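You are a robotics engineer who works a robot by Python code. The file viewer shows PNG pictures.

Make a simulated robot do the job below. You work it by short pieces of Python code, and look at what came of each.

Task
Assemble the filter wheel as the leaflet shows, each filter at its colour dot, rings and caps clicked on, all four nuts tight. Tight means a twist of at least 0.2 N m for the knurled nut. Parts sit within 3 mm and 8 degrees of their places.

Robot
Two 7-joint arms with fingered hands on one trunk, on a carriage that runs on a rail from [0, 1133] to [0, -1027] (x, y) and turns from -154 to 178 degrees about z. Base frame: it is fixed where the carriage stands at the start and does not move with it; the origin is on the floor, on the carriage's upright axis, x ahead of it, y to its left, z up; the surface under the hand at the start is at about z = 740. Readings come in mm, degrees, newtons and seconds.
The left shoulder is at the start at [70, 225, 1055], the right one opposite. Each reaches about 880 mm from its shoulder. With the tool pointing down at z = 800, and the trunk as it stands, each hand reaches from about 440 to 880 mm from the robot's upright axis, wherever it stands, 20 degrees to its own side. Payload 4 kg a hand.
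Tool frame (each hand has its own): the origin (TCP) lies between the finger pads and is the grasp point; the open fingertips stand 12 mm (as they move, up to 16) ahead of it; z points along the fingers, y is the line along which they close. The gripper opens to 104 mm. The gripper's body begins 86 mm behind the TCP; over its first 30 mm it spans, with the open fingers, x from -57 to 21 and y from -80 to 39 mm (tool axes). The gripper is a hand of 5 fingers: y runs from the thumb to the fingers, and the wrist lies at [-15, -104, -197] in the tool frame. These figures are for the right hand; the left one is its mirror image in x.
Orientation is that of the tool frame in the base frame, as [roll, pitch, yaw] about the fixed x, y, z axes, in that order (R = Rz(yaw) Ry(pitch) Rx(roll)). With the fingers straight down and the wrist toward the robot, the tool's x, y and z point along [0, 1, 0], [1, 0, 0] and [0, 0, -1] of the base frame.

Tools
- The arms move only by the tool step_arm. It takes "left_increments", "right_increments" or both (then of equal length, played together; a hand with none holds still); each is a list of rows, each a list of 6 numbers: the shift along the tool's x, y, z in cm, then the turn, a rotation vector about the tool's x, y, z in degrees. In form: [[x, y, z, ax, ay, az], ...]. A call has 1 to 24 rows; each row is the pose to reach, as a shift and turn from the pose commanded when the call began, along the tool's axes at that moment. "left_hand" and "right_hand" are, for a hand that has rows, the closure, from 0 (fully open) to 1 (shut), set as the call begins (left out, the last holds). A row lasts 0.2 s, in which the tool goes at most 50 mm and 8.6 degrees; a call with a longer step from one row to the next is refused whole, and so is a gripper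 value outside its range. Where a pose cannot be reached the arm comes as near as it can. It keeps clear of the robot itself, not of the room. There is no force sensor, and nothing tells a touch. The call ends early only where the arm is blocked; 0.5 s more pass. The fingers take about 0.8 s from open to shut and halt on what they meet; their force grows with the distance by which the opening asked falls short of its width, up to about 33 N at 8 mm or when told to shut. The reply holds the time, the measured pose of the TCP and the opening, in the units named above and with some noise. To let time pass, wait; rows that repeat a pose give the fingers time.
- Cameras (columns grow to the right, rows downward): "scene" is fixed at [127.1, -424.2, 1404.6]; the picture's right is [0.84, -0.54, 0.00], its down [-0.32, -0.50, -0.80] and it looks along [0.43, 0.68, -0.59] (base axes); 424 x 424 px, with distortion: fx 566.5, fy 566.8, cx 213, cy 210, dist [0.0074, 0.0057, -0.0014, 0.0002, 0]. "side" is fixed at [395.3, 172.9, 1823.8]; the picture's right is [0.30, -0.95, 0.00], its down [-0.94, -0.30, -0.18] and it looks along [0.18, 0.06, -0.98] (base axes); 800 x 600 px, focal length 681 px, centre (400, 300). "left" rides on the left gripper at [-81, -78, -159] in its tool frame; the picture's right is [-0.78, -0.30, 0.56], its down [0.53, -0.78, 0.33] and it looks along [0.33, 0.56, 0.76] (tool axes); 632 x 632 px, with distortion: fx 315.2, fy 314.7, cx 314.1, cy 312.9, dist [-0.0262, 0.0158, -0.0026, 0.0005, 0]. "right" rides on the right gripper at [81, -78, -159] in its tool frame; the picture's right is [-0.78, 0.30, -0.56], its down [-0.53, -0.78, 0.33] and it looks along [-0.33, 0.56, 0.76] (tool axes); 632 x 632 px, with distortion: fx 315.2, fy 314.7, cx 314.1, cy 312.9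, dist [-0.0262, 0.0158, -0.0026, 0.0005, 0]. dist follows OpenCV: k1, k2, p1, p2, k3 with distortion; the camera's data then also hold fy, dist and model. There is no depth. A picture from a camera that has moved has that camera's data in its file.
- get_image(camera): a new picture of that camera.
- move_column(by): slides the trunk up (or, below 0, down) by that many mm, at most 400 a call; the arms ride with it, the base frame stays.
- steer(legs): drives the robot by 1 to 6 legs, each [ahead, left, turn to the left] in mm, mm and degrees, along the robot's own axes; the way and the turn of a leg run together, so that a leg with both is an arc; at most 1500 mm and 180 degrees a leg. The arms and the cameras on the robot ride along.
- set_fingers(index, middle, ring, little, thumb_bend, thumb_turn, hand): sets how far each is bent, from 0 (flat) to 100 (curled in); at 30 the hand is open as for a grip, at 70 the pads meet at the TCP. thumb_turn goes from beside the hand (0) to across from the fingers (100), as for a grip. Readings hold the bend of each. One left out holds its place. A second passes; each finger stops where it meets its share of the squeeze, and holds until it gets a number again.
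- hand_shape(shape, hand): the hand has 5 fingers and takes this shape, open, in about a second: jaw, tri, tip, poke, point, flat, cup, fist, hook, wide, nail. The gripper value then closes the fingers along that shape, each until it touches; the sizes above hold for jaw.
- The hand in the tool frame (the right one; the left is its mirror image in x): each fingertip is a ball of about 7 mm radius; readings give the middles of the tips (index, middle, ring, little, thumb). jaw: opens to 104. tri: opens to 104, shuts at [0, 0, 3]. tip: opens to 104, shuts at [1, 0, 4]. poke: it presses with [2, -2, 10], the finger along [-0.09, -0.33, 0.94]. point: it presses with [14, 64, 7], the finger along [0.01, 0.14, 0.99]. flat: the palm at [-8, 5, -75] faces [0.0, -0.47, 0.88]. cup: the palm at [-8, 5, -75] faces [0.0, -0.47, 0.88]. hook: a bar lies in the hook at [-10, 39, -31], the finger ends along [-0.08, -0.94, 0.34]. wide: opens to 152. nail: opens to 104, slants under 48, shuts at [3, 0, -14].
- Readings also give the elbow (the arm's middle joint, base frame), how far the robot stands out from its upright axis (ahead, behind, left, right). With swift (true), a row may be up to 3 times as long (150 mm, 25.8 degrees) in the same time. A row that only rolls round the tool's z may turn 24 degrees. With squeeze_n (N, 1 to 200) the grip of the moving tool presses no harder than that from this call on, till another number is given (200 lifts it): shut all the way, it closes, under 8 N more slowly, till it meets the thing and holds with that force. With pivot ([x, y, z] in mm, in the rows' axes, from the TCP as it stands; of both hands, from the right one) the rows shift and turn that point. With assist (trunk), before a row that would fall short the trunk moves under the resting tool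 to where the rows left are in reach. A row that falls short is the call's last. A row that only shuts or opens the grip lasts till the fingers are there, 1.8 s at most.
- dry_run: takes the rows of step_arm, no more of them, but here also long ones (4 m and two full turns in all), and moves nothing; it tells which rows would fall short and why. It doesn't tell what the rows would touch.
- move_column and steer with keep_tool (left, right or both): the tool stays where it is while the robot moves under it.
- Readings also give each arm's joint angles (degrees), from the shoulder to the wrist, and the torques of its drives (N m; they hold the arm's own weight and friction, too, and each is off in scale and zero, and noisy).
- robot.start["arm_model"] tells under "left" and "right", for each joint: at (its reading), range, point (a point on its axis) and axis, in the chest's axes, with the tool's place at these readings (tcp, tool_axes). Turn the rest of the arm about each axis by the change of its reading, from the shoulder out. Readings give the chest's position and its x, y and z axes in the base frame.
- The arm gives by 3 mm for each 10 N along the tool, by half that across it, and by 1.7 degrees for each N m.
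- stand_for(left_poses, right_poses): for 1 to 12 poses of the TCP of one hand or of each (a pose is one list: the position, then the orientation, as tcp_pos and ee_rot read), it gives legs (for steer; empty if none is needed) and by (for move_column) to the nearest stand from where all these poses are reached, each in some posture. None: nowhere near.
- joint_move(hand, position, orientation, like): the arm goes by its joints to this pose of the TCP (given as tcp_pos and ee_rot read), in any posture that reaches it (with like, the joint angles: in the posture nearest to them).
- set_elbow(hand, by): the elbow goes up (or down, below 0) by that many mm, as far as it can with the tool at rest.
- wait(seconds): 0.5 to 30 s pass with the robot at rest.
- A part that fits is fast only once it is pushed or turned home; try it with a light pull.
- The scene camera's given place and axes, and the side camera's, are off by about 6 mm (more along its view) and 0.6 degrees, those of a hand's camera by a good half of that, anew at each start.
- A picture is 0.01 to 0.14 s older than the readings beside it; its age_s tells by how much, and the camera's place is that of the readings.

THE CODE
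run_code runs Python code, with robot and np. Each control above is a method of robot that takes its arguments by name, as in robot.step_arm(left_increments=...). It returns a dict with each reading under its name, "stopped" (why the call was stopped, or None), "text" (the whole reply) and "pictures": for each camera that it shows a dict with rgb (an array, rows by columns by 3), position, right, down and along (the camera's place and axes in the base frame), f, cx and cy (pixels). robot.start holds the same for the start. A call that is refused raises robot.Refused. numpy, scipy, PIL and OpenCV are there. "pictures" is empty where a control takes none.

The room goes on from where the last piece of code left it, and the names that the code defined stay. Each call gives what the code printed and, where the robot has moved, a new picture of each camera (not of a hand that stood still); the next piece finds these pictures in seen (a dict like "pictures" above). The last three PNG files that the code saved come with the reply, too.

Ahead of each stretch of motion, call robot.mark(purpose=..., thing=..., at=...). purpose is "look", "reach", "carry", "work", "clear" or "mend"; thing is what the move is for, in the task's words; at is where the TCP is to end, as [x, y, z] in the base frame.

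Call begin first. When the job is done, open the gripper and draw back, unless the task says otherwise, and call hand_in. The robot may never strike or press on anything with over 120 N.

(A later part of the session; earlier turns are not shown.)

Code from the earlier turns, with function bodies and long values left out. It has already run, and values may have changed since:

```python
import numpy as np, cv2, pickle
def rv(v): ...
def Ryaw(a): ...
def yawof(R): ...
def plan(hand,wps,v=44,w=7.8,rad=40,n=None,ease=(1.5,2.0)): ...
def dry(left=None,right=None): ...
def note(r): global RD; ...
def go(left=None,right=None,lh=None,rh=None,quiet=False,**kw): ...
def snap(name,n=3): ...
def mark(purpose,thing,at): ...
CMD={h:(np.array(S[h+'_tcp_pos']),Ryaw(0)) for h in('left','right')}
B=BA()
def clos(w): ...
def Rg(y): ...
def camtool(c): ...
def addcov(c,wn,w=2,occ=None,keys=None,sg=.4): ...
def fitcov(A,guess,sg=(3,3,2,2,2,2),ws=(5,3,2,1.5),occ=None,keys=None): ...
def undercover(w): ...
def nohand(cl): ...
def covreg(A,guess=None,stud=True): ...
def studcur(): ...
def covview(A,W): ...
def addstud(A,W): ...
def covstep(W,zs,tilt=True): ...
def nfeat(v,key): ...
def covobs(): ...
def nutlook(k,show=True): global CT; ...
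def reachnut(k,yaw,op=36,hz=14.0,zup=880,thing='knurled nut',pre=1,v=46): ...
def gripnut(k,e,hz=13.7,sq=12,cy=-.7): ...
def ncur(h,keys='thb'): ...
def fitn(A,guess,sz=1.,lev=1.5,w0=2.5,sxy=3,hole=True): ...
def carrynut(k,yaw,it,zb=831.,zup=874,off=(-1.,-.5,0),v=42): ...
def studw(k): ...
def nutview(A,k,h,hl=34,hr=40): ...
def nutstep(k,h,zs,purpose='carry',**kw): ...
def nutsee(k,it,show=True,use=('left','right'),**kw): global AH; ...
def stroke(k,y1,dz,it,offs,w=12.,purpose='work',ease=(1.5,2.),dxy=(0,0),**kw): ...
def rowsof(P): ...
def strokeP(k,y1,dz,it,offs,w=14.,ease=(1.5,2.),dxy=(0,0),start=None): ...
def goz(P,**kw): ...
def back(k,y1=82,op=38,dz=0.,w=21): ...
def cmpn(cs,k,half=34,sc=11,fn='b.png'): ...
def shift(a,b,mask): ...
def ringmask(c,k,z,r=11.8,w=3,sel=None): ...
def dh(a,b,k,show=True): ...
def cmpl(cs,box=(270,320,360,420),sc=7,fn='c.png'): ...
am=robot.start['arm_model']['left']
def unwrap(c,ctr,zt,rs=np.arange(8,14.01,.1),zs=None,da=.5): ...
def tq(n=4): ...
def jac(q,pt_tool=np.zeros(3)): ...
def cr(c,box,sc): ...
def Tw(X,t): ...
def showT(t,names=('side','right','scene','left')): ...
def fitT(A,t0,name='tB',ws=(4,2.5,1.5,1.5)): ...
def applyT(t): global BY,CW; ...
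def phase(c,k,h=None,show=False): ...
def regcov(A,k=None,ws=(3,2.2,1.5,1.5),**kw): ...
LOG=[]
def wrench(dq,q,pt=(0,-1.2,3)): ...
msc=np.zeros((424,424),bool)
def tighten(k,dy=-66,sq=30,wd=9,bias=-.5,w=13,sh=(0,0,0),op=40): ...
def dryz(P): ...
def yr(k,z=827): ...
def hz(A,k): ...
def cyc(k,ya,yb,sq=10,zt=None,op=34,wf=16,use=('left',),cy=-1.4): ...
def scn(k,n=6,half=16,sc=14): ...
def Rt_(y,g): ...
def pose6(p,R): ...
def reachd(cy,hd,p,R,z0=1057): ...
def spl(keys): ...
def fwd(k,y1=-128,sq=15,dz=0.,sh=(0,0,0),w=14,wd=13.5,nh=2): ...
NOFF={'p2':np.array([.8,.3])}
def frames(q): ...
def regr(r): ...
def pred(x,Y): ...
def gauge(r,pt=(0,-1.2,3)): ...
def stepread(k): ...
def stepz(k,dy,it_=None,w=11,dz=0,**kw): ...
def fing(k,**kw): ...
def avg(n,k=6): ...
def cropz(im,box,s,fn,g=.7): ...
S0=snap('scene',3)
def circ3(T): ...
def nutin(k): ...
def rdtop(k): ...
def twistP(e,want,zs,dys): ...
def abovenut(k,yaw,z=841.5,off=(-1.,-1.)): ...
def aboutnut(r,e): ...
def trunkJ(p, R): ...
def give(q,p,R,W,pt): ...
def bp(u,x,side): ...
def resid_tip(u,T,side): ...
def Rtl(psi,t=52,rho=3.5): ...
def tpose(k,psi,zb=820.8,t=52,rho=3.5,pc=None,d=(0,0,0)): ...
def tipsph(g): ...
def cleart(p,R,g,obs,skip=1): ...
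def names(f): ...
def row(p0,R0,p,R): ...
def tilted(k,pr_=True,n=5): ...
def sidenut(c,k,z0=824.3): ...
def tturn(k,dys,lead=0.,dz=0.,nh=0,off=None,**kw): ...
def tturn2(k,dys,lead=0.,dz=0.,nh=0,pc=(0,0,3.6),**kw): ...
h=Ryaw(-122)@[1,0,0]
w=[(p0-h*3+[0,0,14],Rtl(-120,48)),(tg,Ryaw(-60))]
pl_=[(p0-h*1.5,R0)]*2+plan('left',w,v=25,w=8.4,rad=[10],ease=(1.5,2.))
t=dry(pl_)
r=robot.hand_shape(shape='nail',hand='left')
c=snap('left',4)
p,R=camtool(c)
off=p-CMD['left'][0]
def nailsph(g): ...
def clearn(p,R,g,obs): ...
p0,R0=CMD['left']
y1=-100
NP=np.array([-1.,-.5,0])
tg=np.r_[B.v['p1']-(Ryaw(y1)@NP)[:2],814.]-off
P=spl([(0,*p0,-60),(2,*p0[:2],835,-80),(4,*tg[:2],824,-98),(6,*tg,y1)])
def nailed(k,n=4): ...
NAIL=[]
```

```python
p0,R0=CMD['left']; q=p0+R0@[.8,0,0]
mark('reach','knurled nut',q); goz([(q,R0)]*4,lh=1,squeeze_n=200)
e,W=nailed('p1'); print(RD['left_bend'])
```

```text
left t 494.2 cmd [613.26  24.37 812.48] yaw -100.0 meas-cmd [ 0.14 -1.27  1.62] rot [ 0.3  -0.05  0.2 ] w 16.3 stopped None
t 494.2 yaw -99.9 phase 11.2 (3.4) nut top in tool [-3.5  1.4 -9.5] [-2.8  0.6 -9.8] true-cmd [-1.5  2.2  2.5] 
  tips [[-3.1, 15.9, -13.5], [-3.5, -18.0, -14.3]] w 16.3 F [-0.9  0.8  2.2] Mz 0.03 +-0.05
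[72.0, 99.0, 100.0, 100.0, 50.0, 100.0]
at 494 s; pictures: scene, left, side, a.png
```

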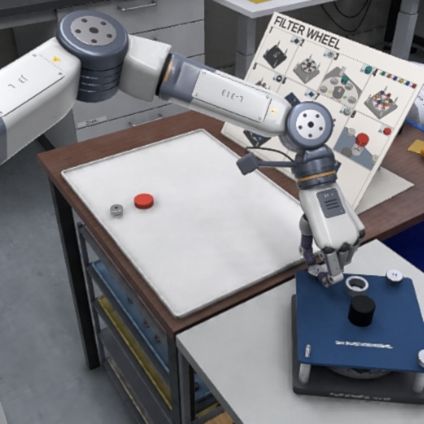

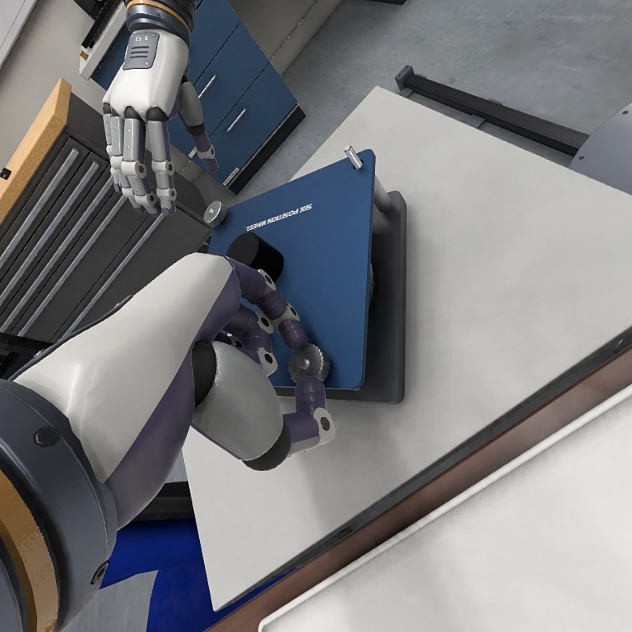

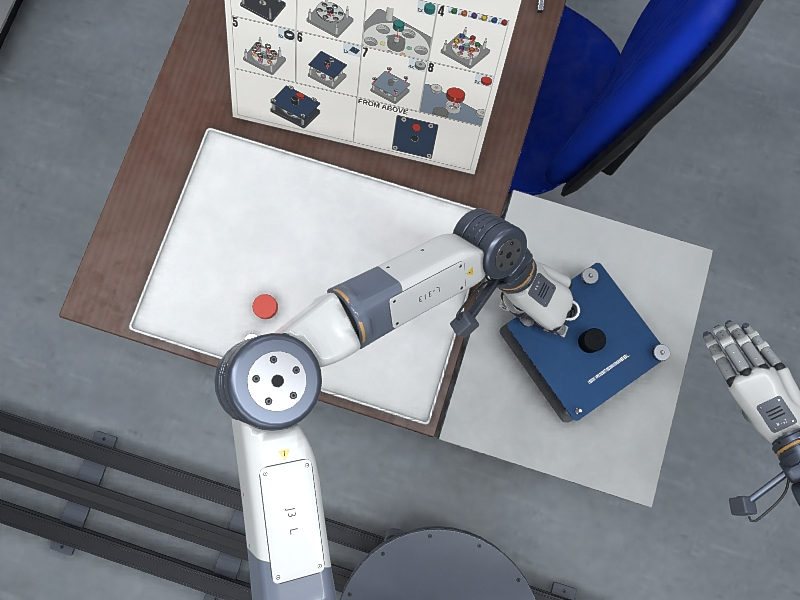

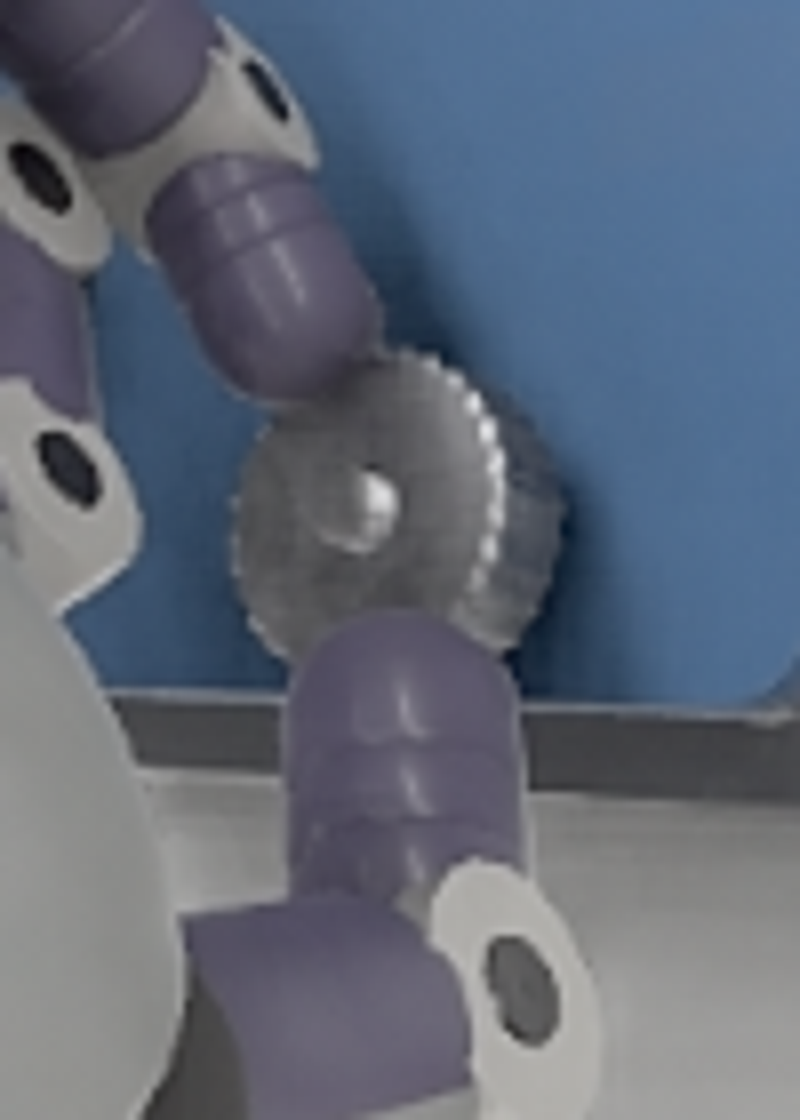

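```python
def nturn(dys,pc=(-3,-.8,0),lead=0.,dz=0.,**kw):
    p0,R0=CMD['left']; o=p0+R0@np.array(pc,float); P=[]
    for dy in dys:
        s=dy/dys[-1]; Q=rv([0,0,dy]); R=Q@R0; P.append((o+Q@(p0-o)+R@[lead*s,0,0]+[0,0,dz*s],R))
    mark('work','knurled nut',P[-1][0]); return goz(P,**kw)
nturn([-5,-11,-16],lead=1.0)
e,W=nailed('p1'); print(RD['left_bend'],'base shift',shift(S0,snap('scene',2),msc)[0])
```

```text
left t 495.2 cmd [613.69  23.2  812.48] yaw -116.0 meas-cmd [-0.19 -0.4   1.22] rot [ 0.09 -0.04  0.8 ] w 15.9 stopped None
t 495.2 yaw -115.3 phase 6.8 (3.3) nut top in tool [ -4.9   0.5 -10.6] [ -4.4  -0.3 -10.9] true-cmd [-1.   1.   1.4] 
  tips [[-3.1, 15.9, -13.5], [-5.9, -18.0, -13.6]] w 15.9 F [-0.9  1.4  2.3] Mz 0.28 +-0.05
[72.0, 100.0, 100.0, 100.0, 50.0, 100.0] base shift [-0.01  0.05]
at 495 s; pictures: scene, left, side, a.png
```

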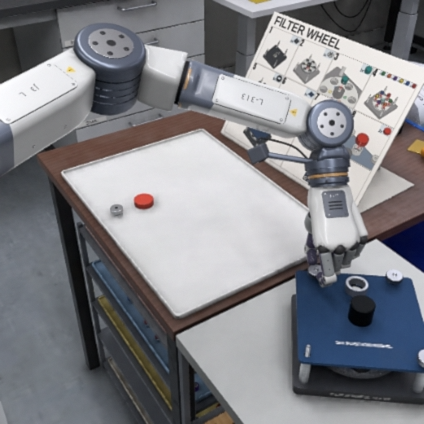

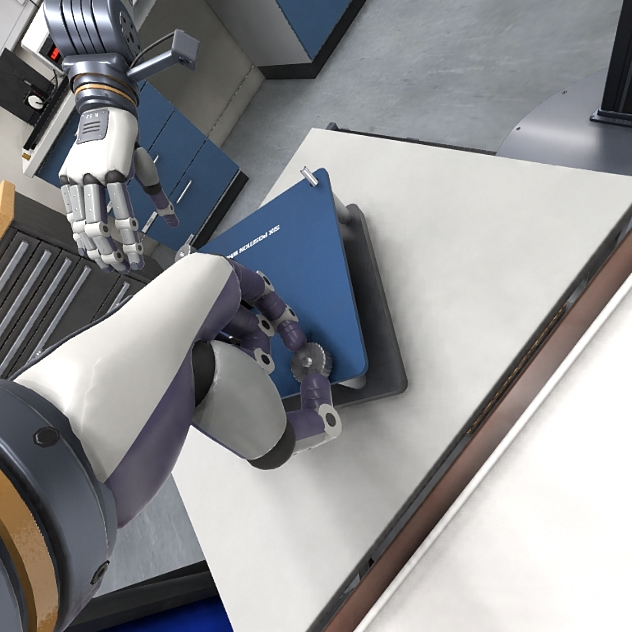

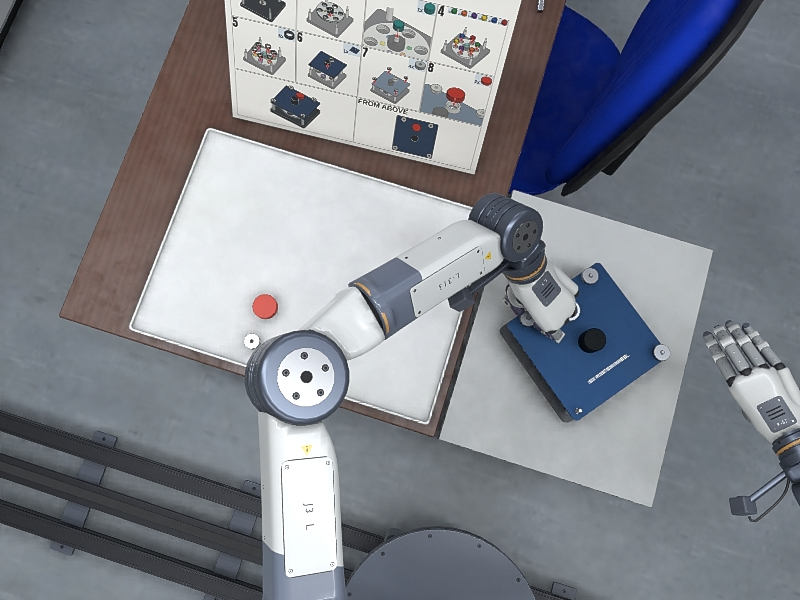

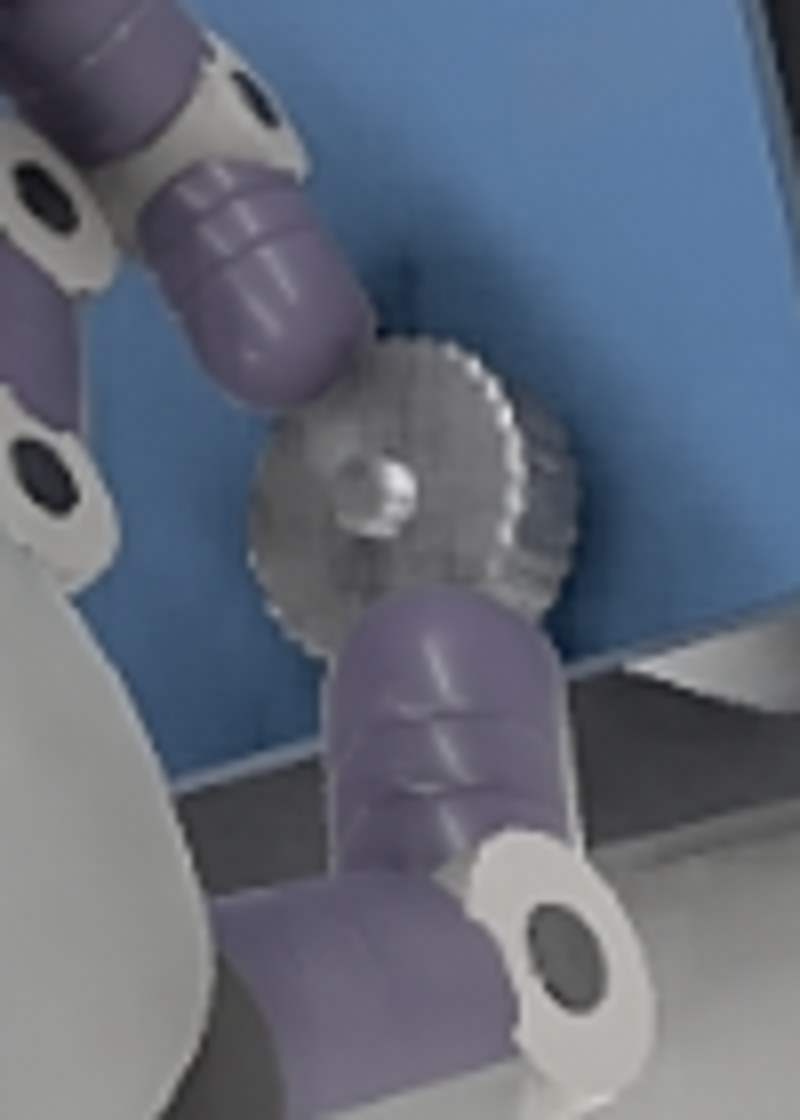

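```python
nturn([-4,-8],pc=(-4,-.8,0),lead=.3)
e,W=nailed('p1'); print(RD['left_bend'],'base shift',shift(S0,snap('scene',2),msc)[0])
```

```text
left t 496.0 cmd [613.57  22.61 812.48] yaw -124.0 meas-cmd [-0.27 -1.41  1.52] rot [ 0.25 -0.17  0.6 ] w 15.4 stopped None
t 496.0 yaw -123.3 phase 0.6 (2.3) nut top in tool [ -5.4   0.7 -10.7] [ -5.1  -0.4 -11. ] true-cmd [-0.7  0.8  1.3] 
  tips [[-3.1, 15.9, -13.5], [-6.7, -17.6, -14.3]] w 15.4 F [-1.1  2.9  3.6] Mz 0.34 +-0.05
[72.0, 100.0, 100.0, 100.0, 50.0, 100.0] base shift [-0.01  0.06]
at 496 s; pictures: scene, left, side, a.png
```

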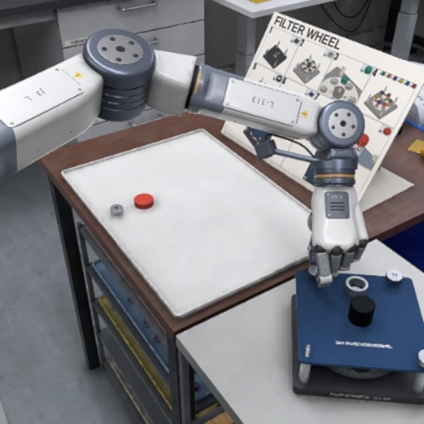

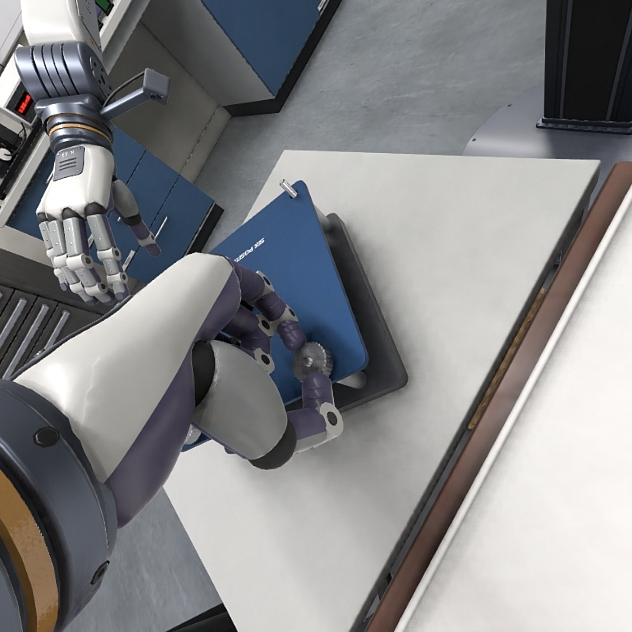

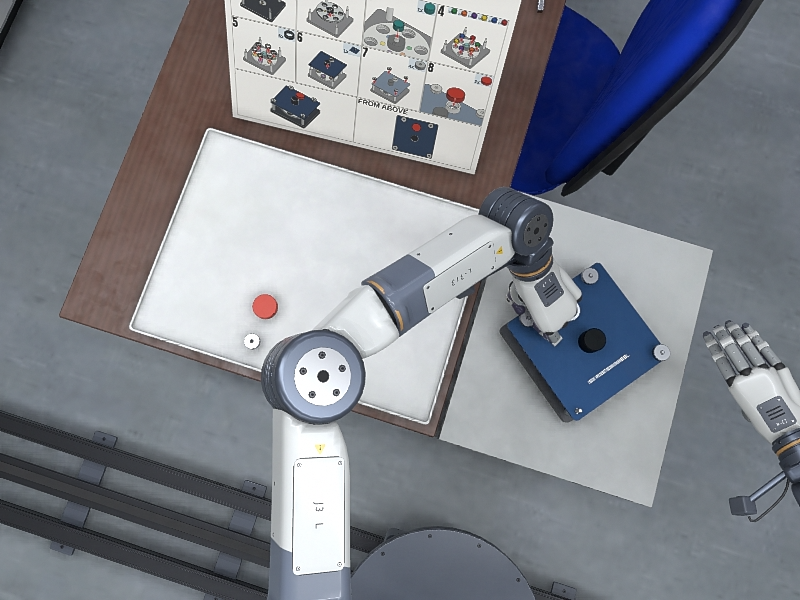

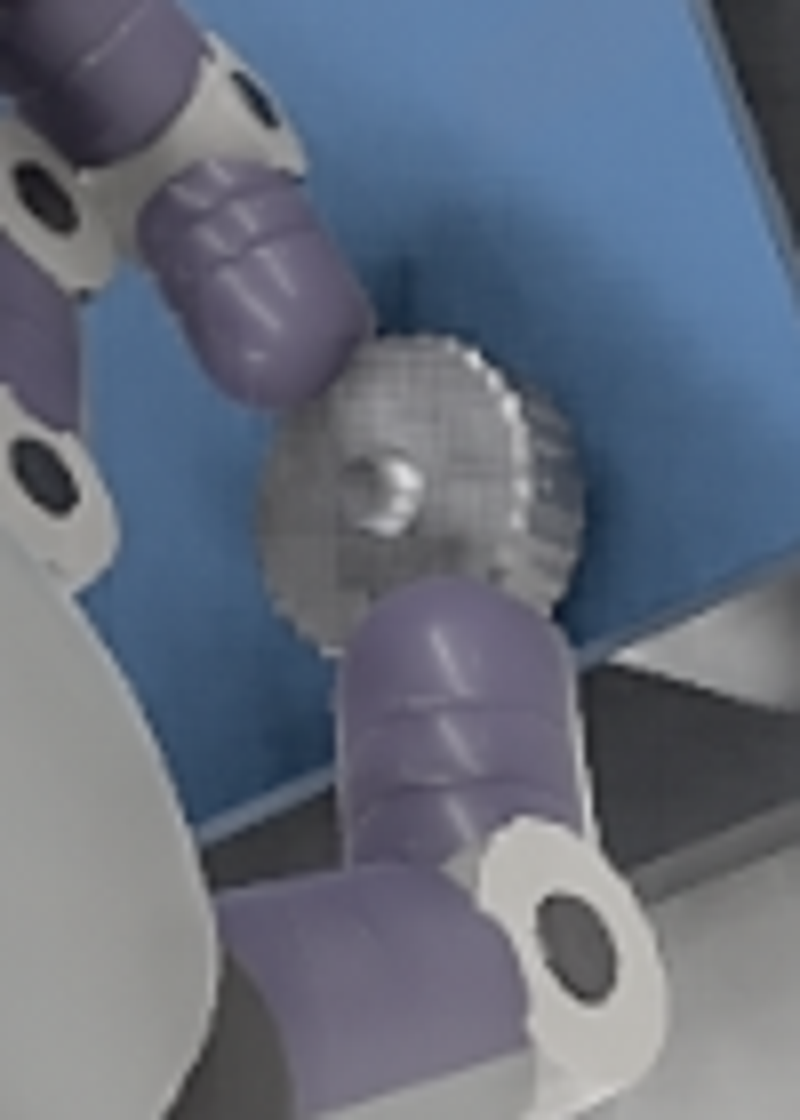

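```python
def hopnail(k,y1,zup=846,off=(-1.6,-.6,.5),n=14,zt=813.6):
    p0,R0=CMD['left']; y0=yawof(R0); off=np.array(off)
    tg=np.r_[B.v[k]+NOFF.get(k,0)-(Ryaw(y1)@[-2.8,-.8,0])[:2],zt]-off; m=(p0+tg)/2; f=lambda s:y0+(y1-y0)*s
    P=spl([(0,*p0,y0),(1,*p0,y0),(3,*p0[:2],zup-14,f(.04)),((n+1)/2,*m[:2],zup,f(.5)),(n-3,*tg[:2],zup-14,f(.98)),(n,*tg,y1)])
    cl=[clearn(a+off,b,25,covobs())[0] for a,b in P]; print(cl); assert min(cl)>1.5
    mark('reach','knurled nut',tg); goz(P,lh=clos(35),swift=True)
hopnail('p2',-58)
print('zero',gauge(RD)[0].round(2)); e,W=nailed('p2'); cropz(avg('right',3),(230,100,330,190),9,'b.png')
```

```text
[4.7, 9.0, 17.8, 22.3, 24.8, 22.7, 28.7, 30.4, 24.4, 20.7, 17.7, 11.6, 6.0, 4.2]
left t 499.8 cmd [704.38 -44.64 813.1 ] yaw -58.0 meas-cmd [-1.88 -0.86 -0.6 ] rot [ 0.25  0.16 -0.3 ] w 35.3 stopped None
zero [ 0.3   0.24  0.6  -0.01 -0.    0.05]
t 499.8 yaw -58.4 phase 1.9 (5.3) nut top in tool [ -3.   -0.6 -11.9] [ -2.7  -0.4 -12.2] true-cmd [-1.6 -0.3 -0.5] 
  tips [[-1.2, 26.0, -14.0], [-2.2, -25.1, -15.2]] w 35.3 F [0.3 0.2 0.6] Mz 0.05 +-0.05
at 500 s; pictures: scene, left, side, a.png, b.png
```

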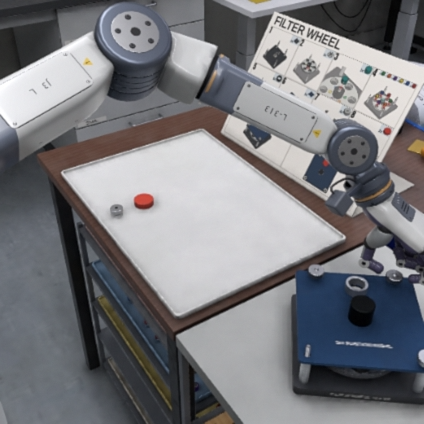

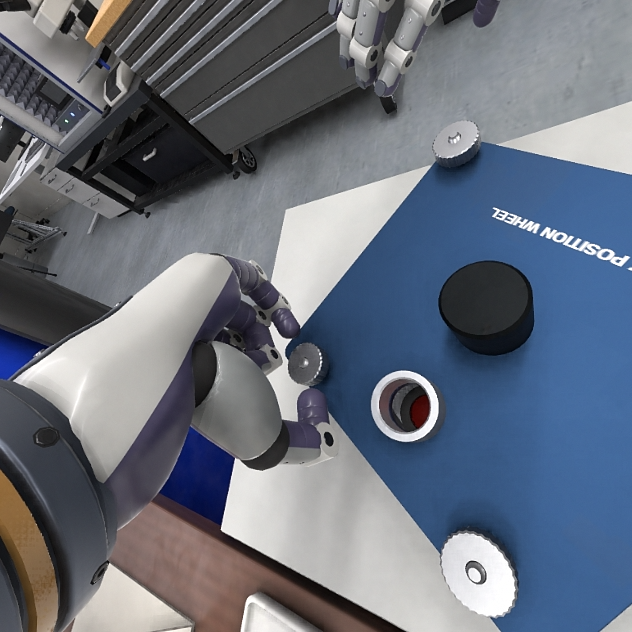

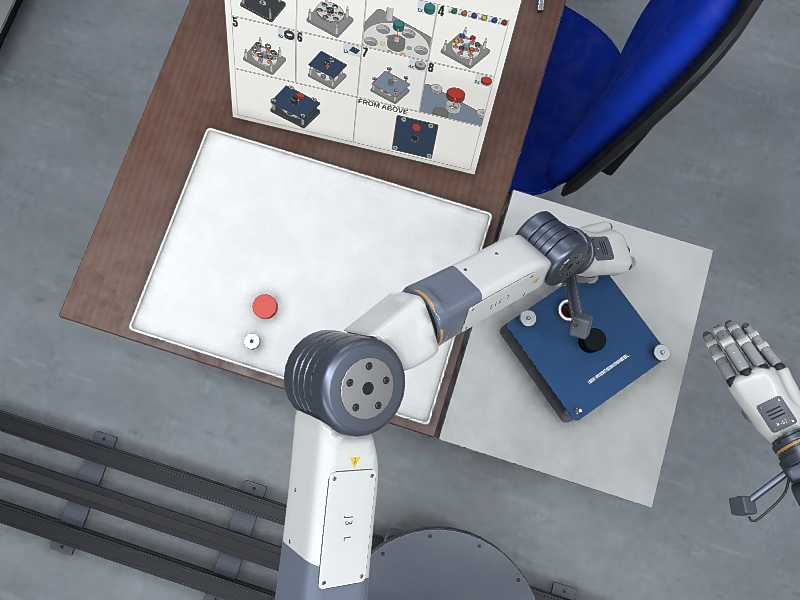

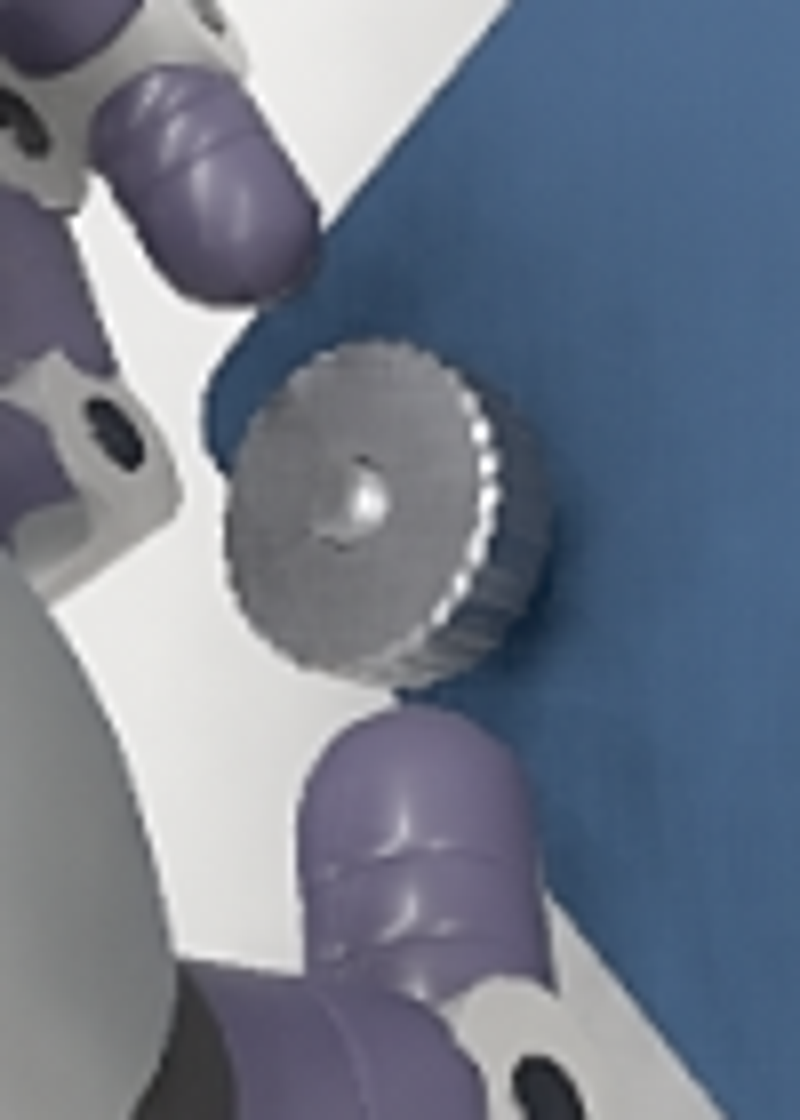

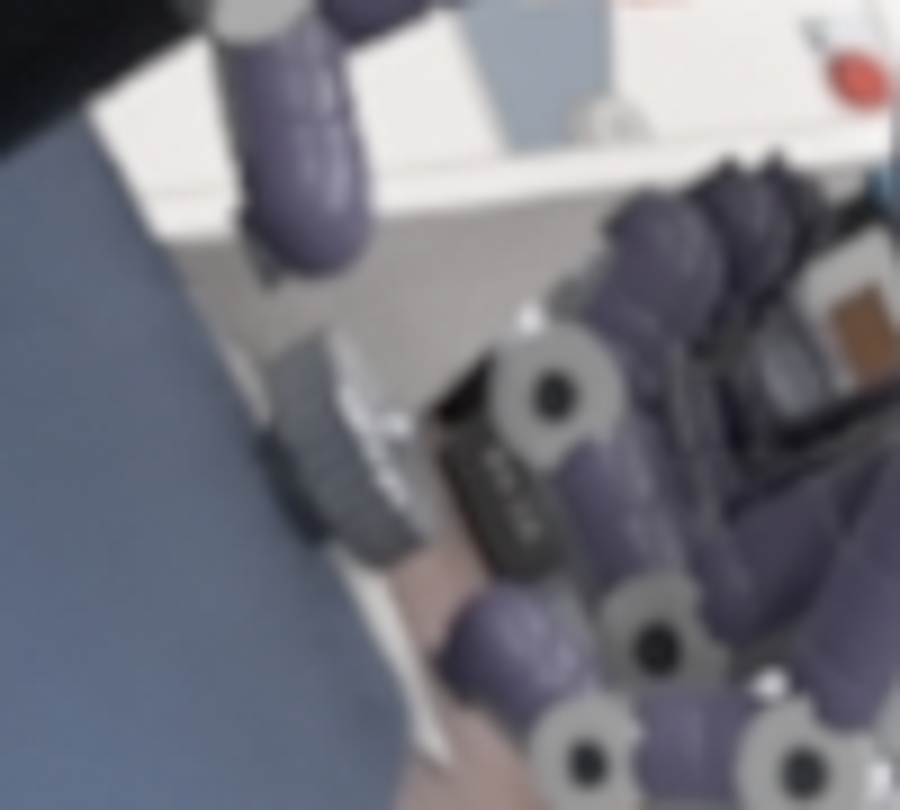

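```python
def nailtight(sh,dys=(-5,-11,-16,-20),lead=1.2,nh=7,pc=(-3,-.8,0)):
    p0,R0=CMD['left']; q=p0+R0@np.array(sh,float); o=q+R0@np.array(pc,float); P=[(q,R0)]*nh
    for dy in dys:
        s=dy/dys[-1]; Q=rv([0,0,dy]); R=Q@R0; P.append((o+Q@(q-o)+R@[lead*s,0,0],R))
    mark('work','knurled nut',P[-1][0]); return goz(P,lh=1,squeeze_n=200)
nailtight([0,.2,-.8])
e,W=nailed('p2'); print(RD['left_bend'],'base shift',shift(S0,snap('scene',2),msc)[0]); cropz(avg('right',3),(230,100,330,190),9,'b.png')
```

```text
left t 503.1 cmd [705.79 -45.63 813.9 ] yaw -78.0 meas-cmd [-1.59  0.23  0.9 ] rot [0.  0.  0.5] w 17.4 stopped None
t 503.1 yaw -77.6 phase 0.0 (8.2) nut top in tool [-4.7 -0.3 -9.4] [-4.6  0.2 -9.7] true-cmd [-1.1  0.3  1.2] 
  tips [[-3.2, 16.1, -12.7], [-5.0, -18.2, -15.0]] w 17.4 F [-1.4 -0.6  2.8] Mz 0.23 +-0.05
[72.0, 96.0, 98.0, 99.0, 50.0, 100.0] base shift [-0.01  0.07]
at 503 s; pictures: scene, left, side, a.png, b.png
```

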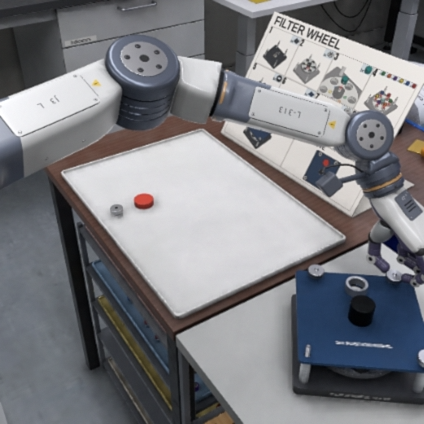

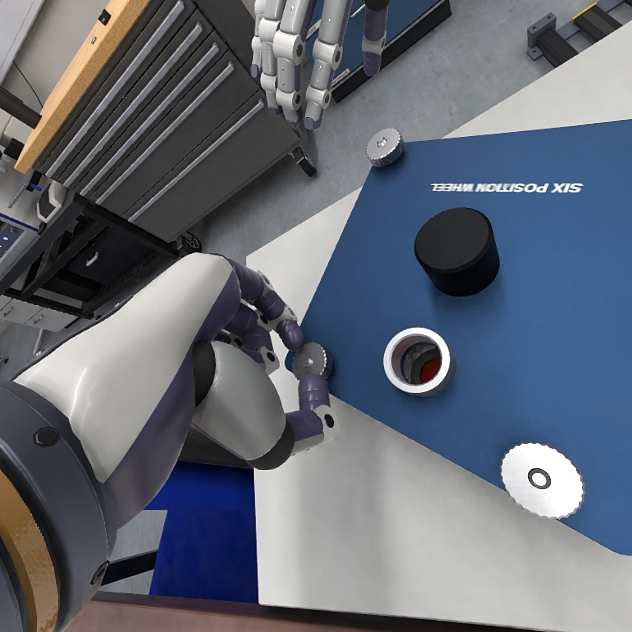

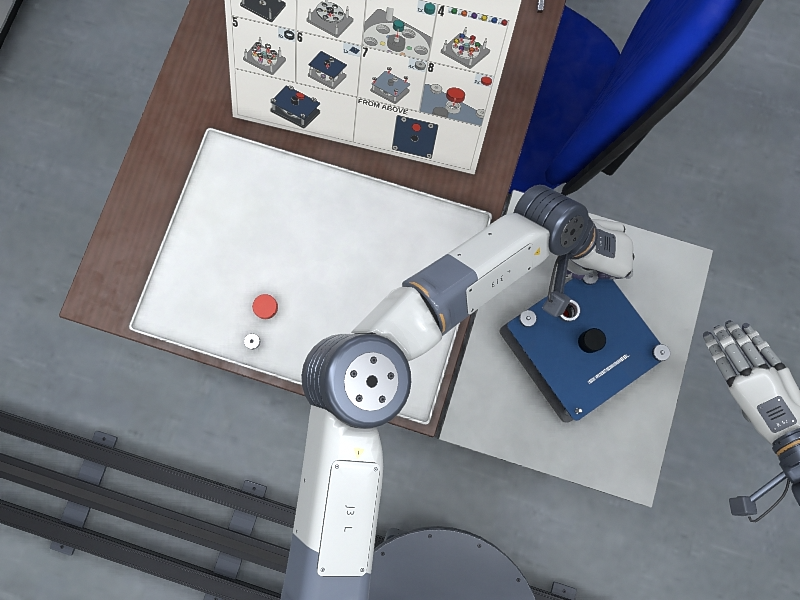

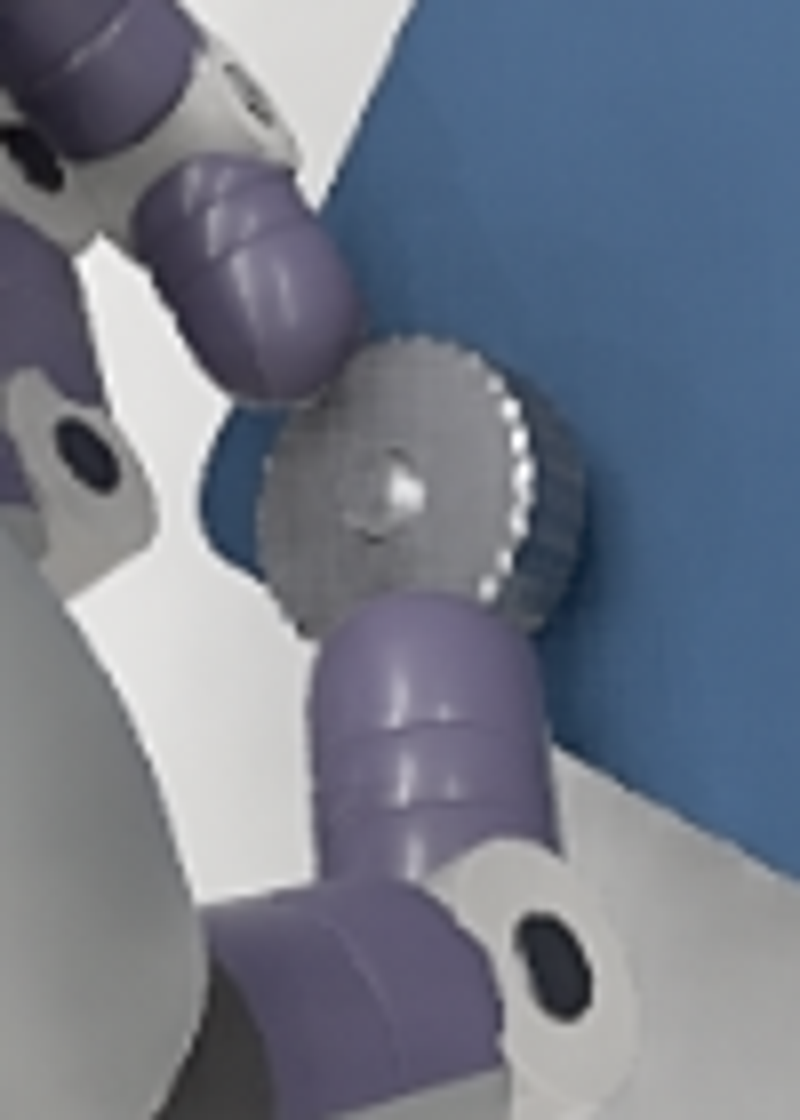

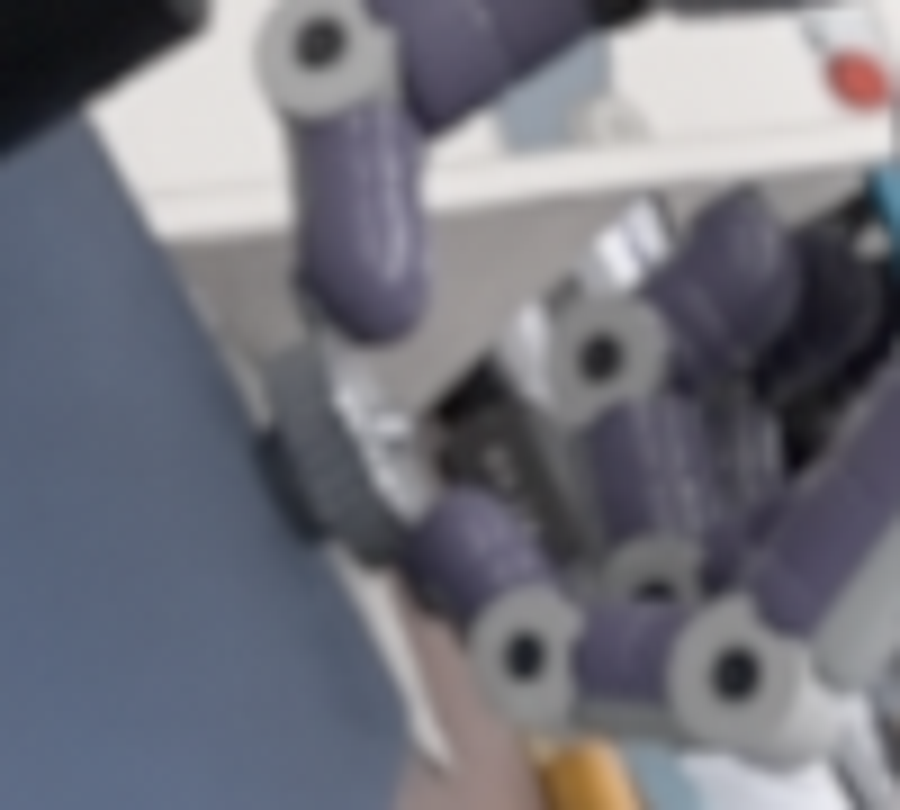

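```python
nturn([-5,-10],pc=(-4,-.8,0),lead=.3,dz=-1.2)
e,W=nailed('p2'); print(RD['left_bend'],'base shift',shift(S0,snap('scene',2),msc)[0]); cropz(avg('right',3),(230,100,330,190),9,'b.png')
```

```text
left t 504.3 cmd [706.04 -46.33 812.7 ] yaw -88.0 meas-cmd [-0.14  0.03  2.3 ] rot [-0.2  -0.11  0.5 ] w 16.5 stopped None
t 504.3 yaw -87.5 phase 0.2 (4.4) nut top in tool [ -6.5  -1.  -10.6] [ -7.   -0.9 -10.9] true-cmd [ 0.5 -0.5  1.2] 
  tips [[-3.2, 16.1, -12.7], [-5.0, -18.2, -15.0]] w 16.5 F [-5.9 -0.7  3.9] Mz 0.32 +-0.05
[72.0, 98.0, 100.0, 100.0, 50.0, 100.0] base shift [-0.    0.06]
at 504 s; pictures: scene, left, side, a.png, b.png
```

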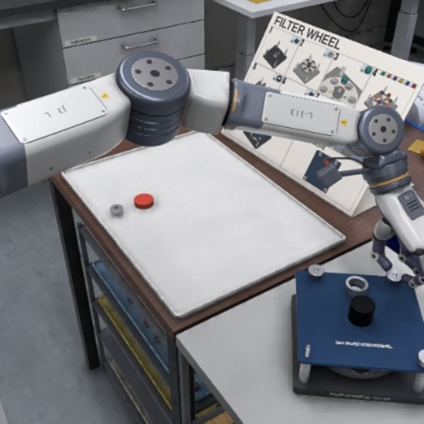

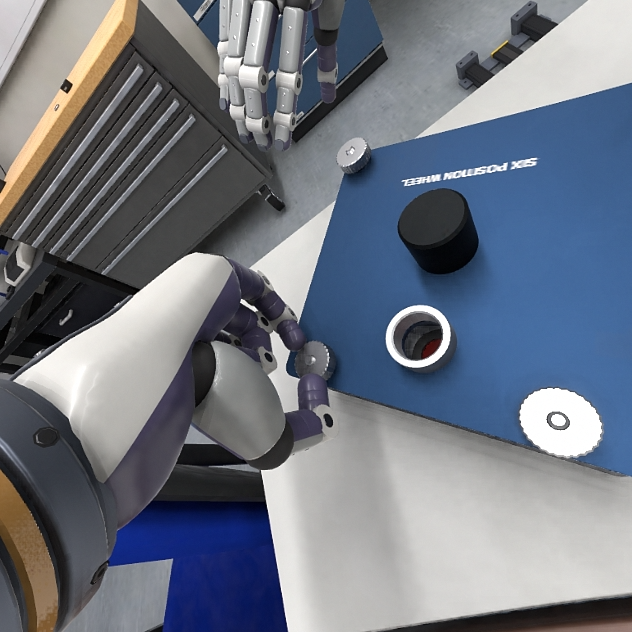

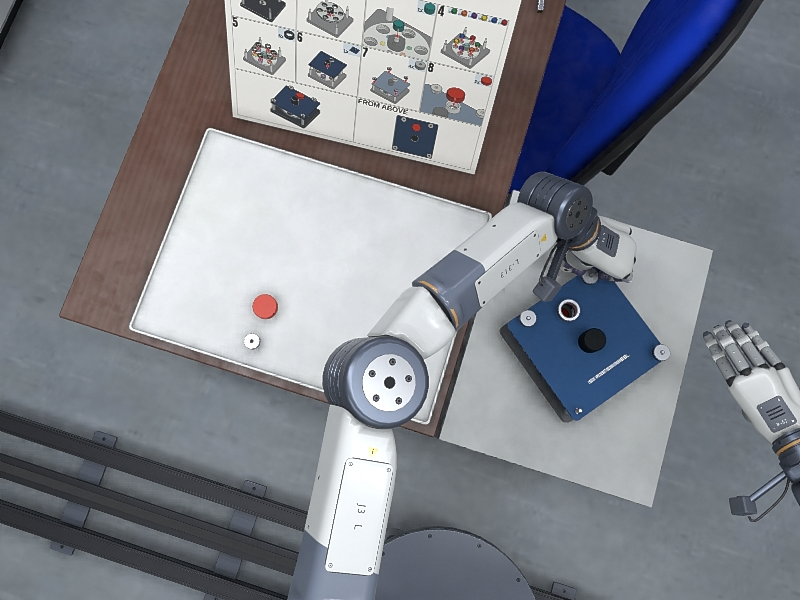

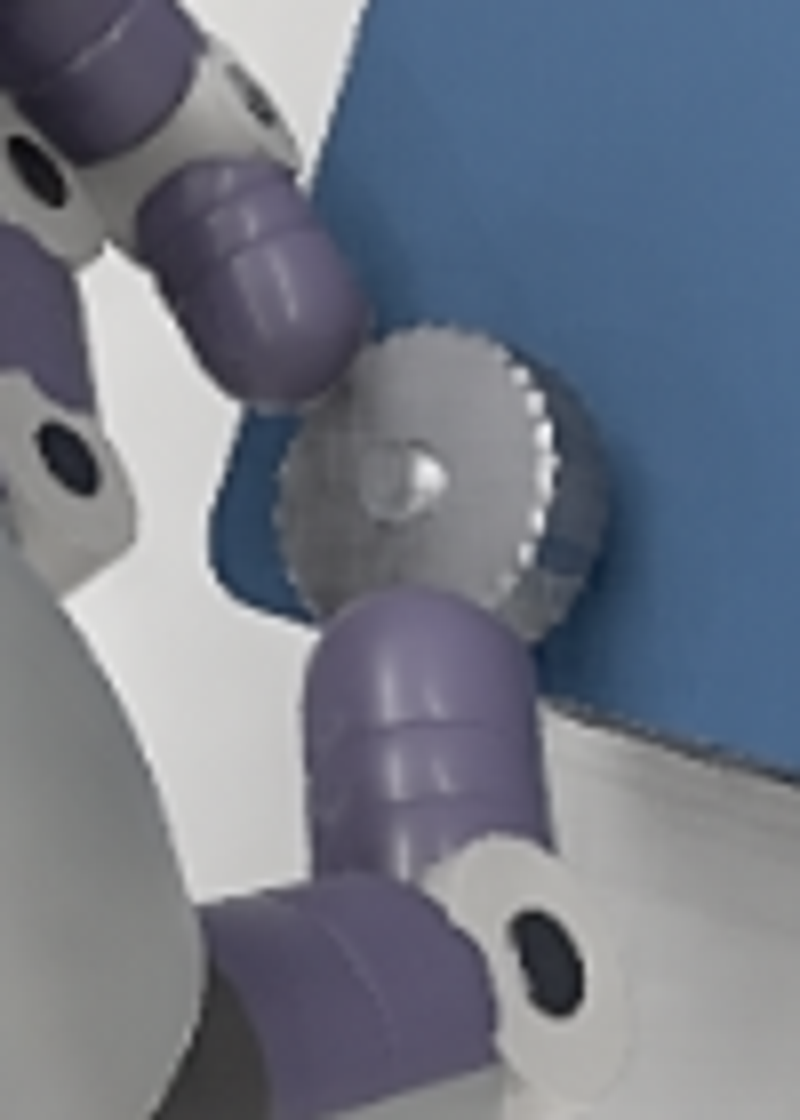

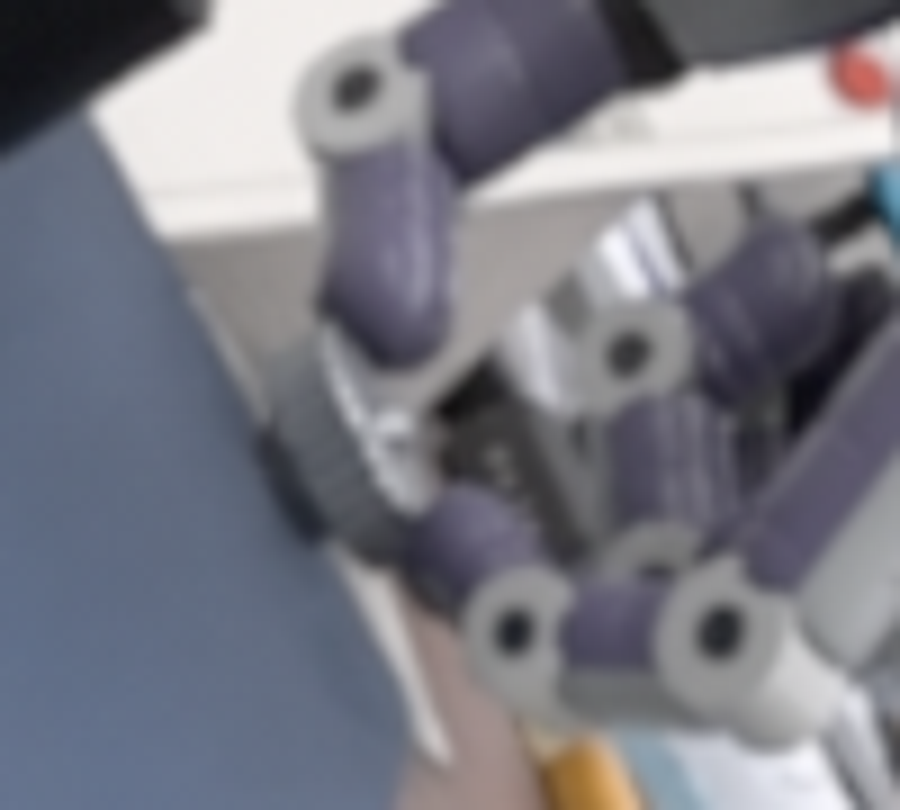

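```python
print('right tips',(np.array(RD['right_fingertips'])@CMD['right'][1].T+CMD['right'][0]).round(0))
hopnail('p3',15,off=(-1.7,-.9,-.2),zt=812.2,n=15)
e,W=nailed('p3'); cropz(avg('right',3),(210,160,330,270),8,'b.png')
```

```text
right tips [[ 661. -232.  834.]
 [ 673. -241.  841.]
 [ 682. -252.  852.]
 [ 679. -264.  872.]
 [ 609. -325.  789.]]
[4.2, 8.4, 17.0, 19.4, 22.2, 27.5, 20.8, 13.8, 19.3, 28.8, 20.3, 17.2, 11.2, 5.7, 4.2]
Traceback (most recent call last):
  File "code315", line 2, in <module>
    hopnail('p3',15,off=(-1.7,-.9,-.2),zt=812.2,n=15)
    ~~~~~~~^^^^^^^^^^^^^^^^^^^^^^^^^^^^^^^^^^^^^^^^^^
  File "code312", line 6, in hopnail
    mark('reach','knurled nut',tg); goz(P,lh=clos(35),swift=True)
                                    ~~~^^^^^^^^^^^^^^^^^^^^^^^^^^
  File "code194", line 5, in goz
    rr=rowsof(P); t=robot.dry_run(left_increments=rr)['text']; assert 'short' not in t,t
                                                                      ^^^^^^^^^^^^^^^^
AssertionError: left hand would fall short: row 9, 10, 11, 12, 13, 14, 15 (row 9: joint 5, 7 at its end (1 is at the shoulder); short by 24.0 mm and 15.0 degrees; another posture of the arm reaches the last pose; with assist the robot looks for a place from which the rows are in reach)
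left fingertips at the last pose, as now bent (base frame): [[636.0, -172.0, 825.0], [614.0, -166.0, 867.0], [608.0, -150.0, 874.0], [604.0, -139.0, 880.0], [603.0, -183.0, 827.0]]
at 504 s; pictures: scene, side
```

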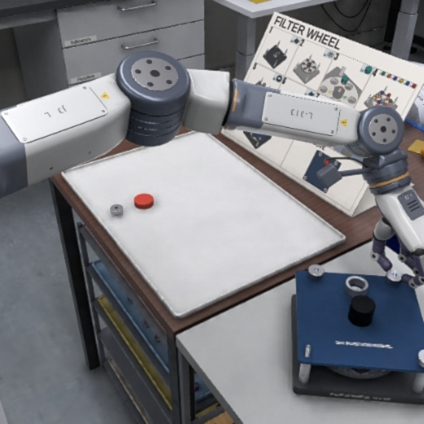

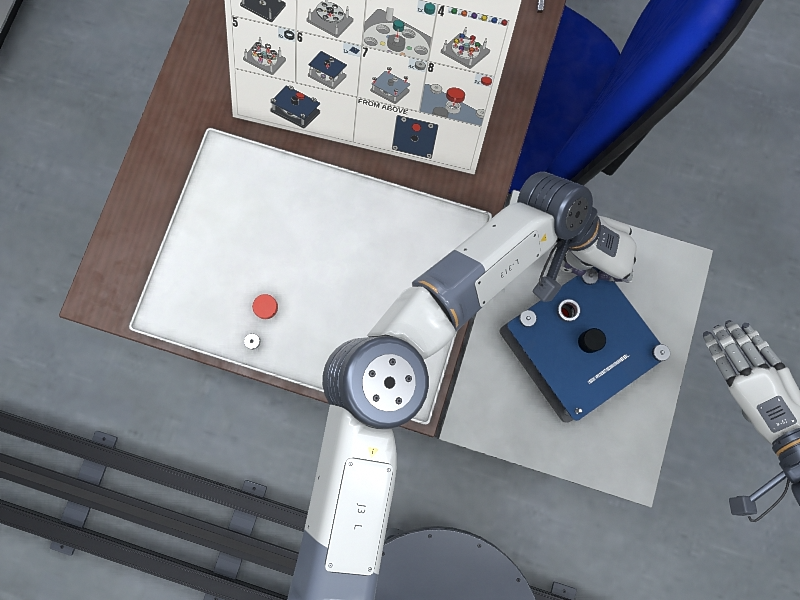

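```python
print(RD['left_joint angles'],RD['left_elbow'],am['range'])
for r in LOG[-12:]: print(r['time_s'],r['left_joint angles'],round((r['left_ee_rot'][2]-90+180)%360-180))
def hopP(k,y1,zup=846,off=(-1.6,-.6,.5),n=14,zt=813.6):
    p0,R0=CMD['left']; y0=yawof(R0); off=np.array(off)
    tg=np.r_[B.v[k]+NOFF.get(k,0)-(Ryaw(y1)@[-2.8,-.8,0])[:2],zt]-off; m=(p0+tg)/2; f=lambda s:y0+(y1-y0)*s
    return spl([(0,*p0,y0),(1,*p0,y0),(3,*p0[:2],zup-14,f(.04)),((n+1)/2,*m[:2],zup,f(.5)),(n-3,*tg[:2],zup-14,f(.98)),(n,*tg,y1)])
for y1 in (5,-10,-25,-80,-90,-100):
    P=hopP('p3',y1); P=P+[(P[-1][0],Ryaw(y1-d)) for d in(10,20,30)]
    print(y1,robot.dry_run(left_increments=rowsof(P))['text'][:160])
```

```text
[93.7, 18.8, -113.7, 44.5, -35.4, 59.9, 109.4] [439.2, 203.2, 1077.4] [[-66.0, 170.0], [-23.0, 147.0], [-147.0, 147.0], [2.0, 144.0], [-164.0, 164.0], [-115.0, 115.0], [-172.0, 172.0]]
484.6 [113.7, 51.9, -139.7, 107.9, 11.7, 7.7, 11.5] -117
485.6 [113.6, 51.2, -140.2, 102.8, 6.2, 19.8, 12.0] -126
488.6 [125.3, 34.7, -147.0, 96.5, -36.9, 21.6, 146.8] -60
489.5 [125.3, 34.6, -147.0, 96.5, -36.9, 21.6, 146.7] -60
490.8 [124.3, 34.5, -147.3, 96.7, -37.1, 20.4, 146.4] -60
492.5 [101.0, 37.5, -118.9, 75.3, -37.2, 56.7, 103.7] -100
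494.2 [101.0, 37.3, -118.9, 74.9, -37.2, 56.8, 103.8] -100
495.2 [97.7, 32.8, -115.3, 66.0, -36.2, 69.8, 89.6] -115
496.0 [96.6, 30.0, -114.3, 61.5, -36.5, 76.1, 82.8] -123
499.8 [104.9, 22.7, -130.7, 66.7, -40.9, 31.7, 148.0] -58
503.1 [96.8, 22.1, -117.8, 53.8, -37.1, 49.6, 121.5] -78
504.3 [93.7, 18.8, -113.7, 44.5, -35.4, 59.9, 109.4] -88
5 left hand would fall short: row 8, 9, 10, 11, 12, 13, 14, 15, 16, 17 (row 8: joint 5, 7 at its end (1 is at the shoulder); short by 6.0 mm and 3.0 degrees; anot
-10 left hand would fall short: row 9, 10, 11, 12, 13, 14, 15, 16, 17 (row 9: joint 5, 7 at its end (1 is at the shoulder); short by 20.0 mm and 10.0 degrees; anoth
-25 left hand would fall short: row 10, 11, 12, 13, 14, 15, 16 (row 10: joint 5, 7 at its end (1 is at the shoulder); short by 27.0 mm and 10.0 degrees; another pos
-80 every row is in reach
left fingertips at the last pose, as now bent (base frame): [[614.0, -191.0, 826.0], [631.0, -177.0, 868.0], [647.0, -181.0, 875.0], [659.
-90 every row is in reach
left fingertips at the last pose, as now bent (base frame): [[611.0, -190.0, 826.0], [630.0, -179.0, 868.0], [646.0, -186.0, 875.0], [657.
-100 every row is in reach
left fingertips at the last pose, as now bent (base frame): [[609.0, -188.0, 826.0], [630.0, -181.0, 868.0], [644.0, -190.0, 875.0], [654.
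at 504 s; pictures: scene, side
```

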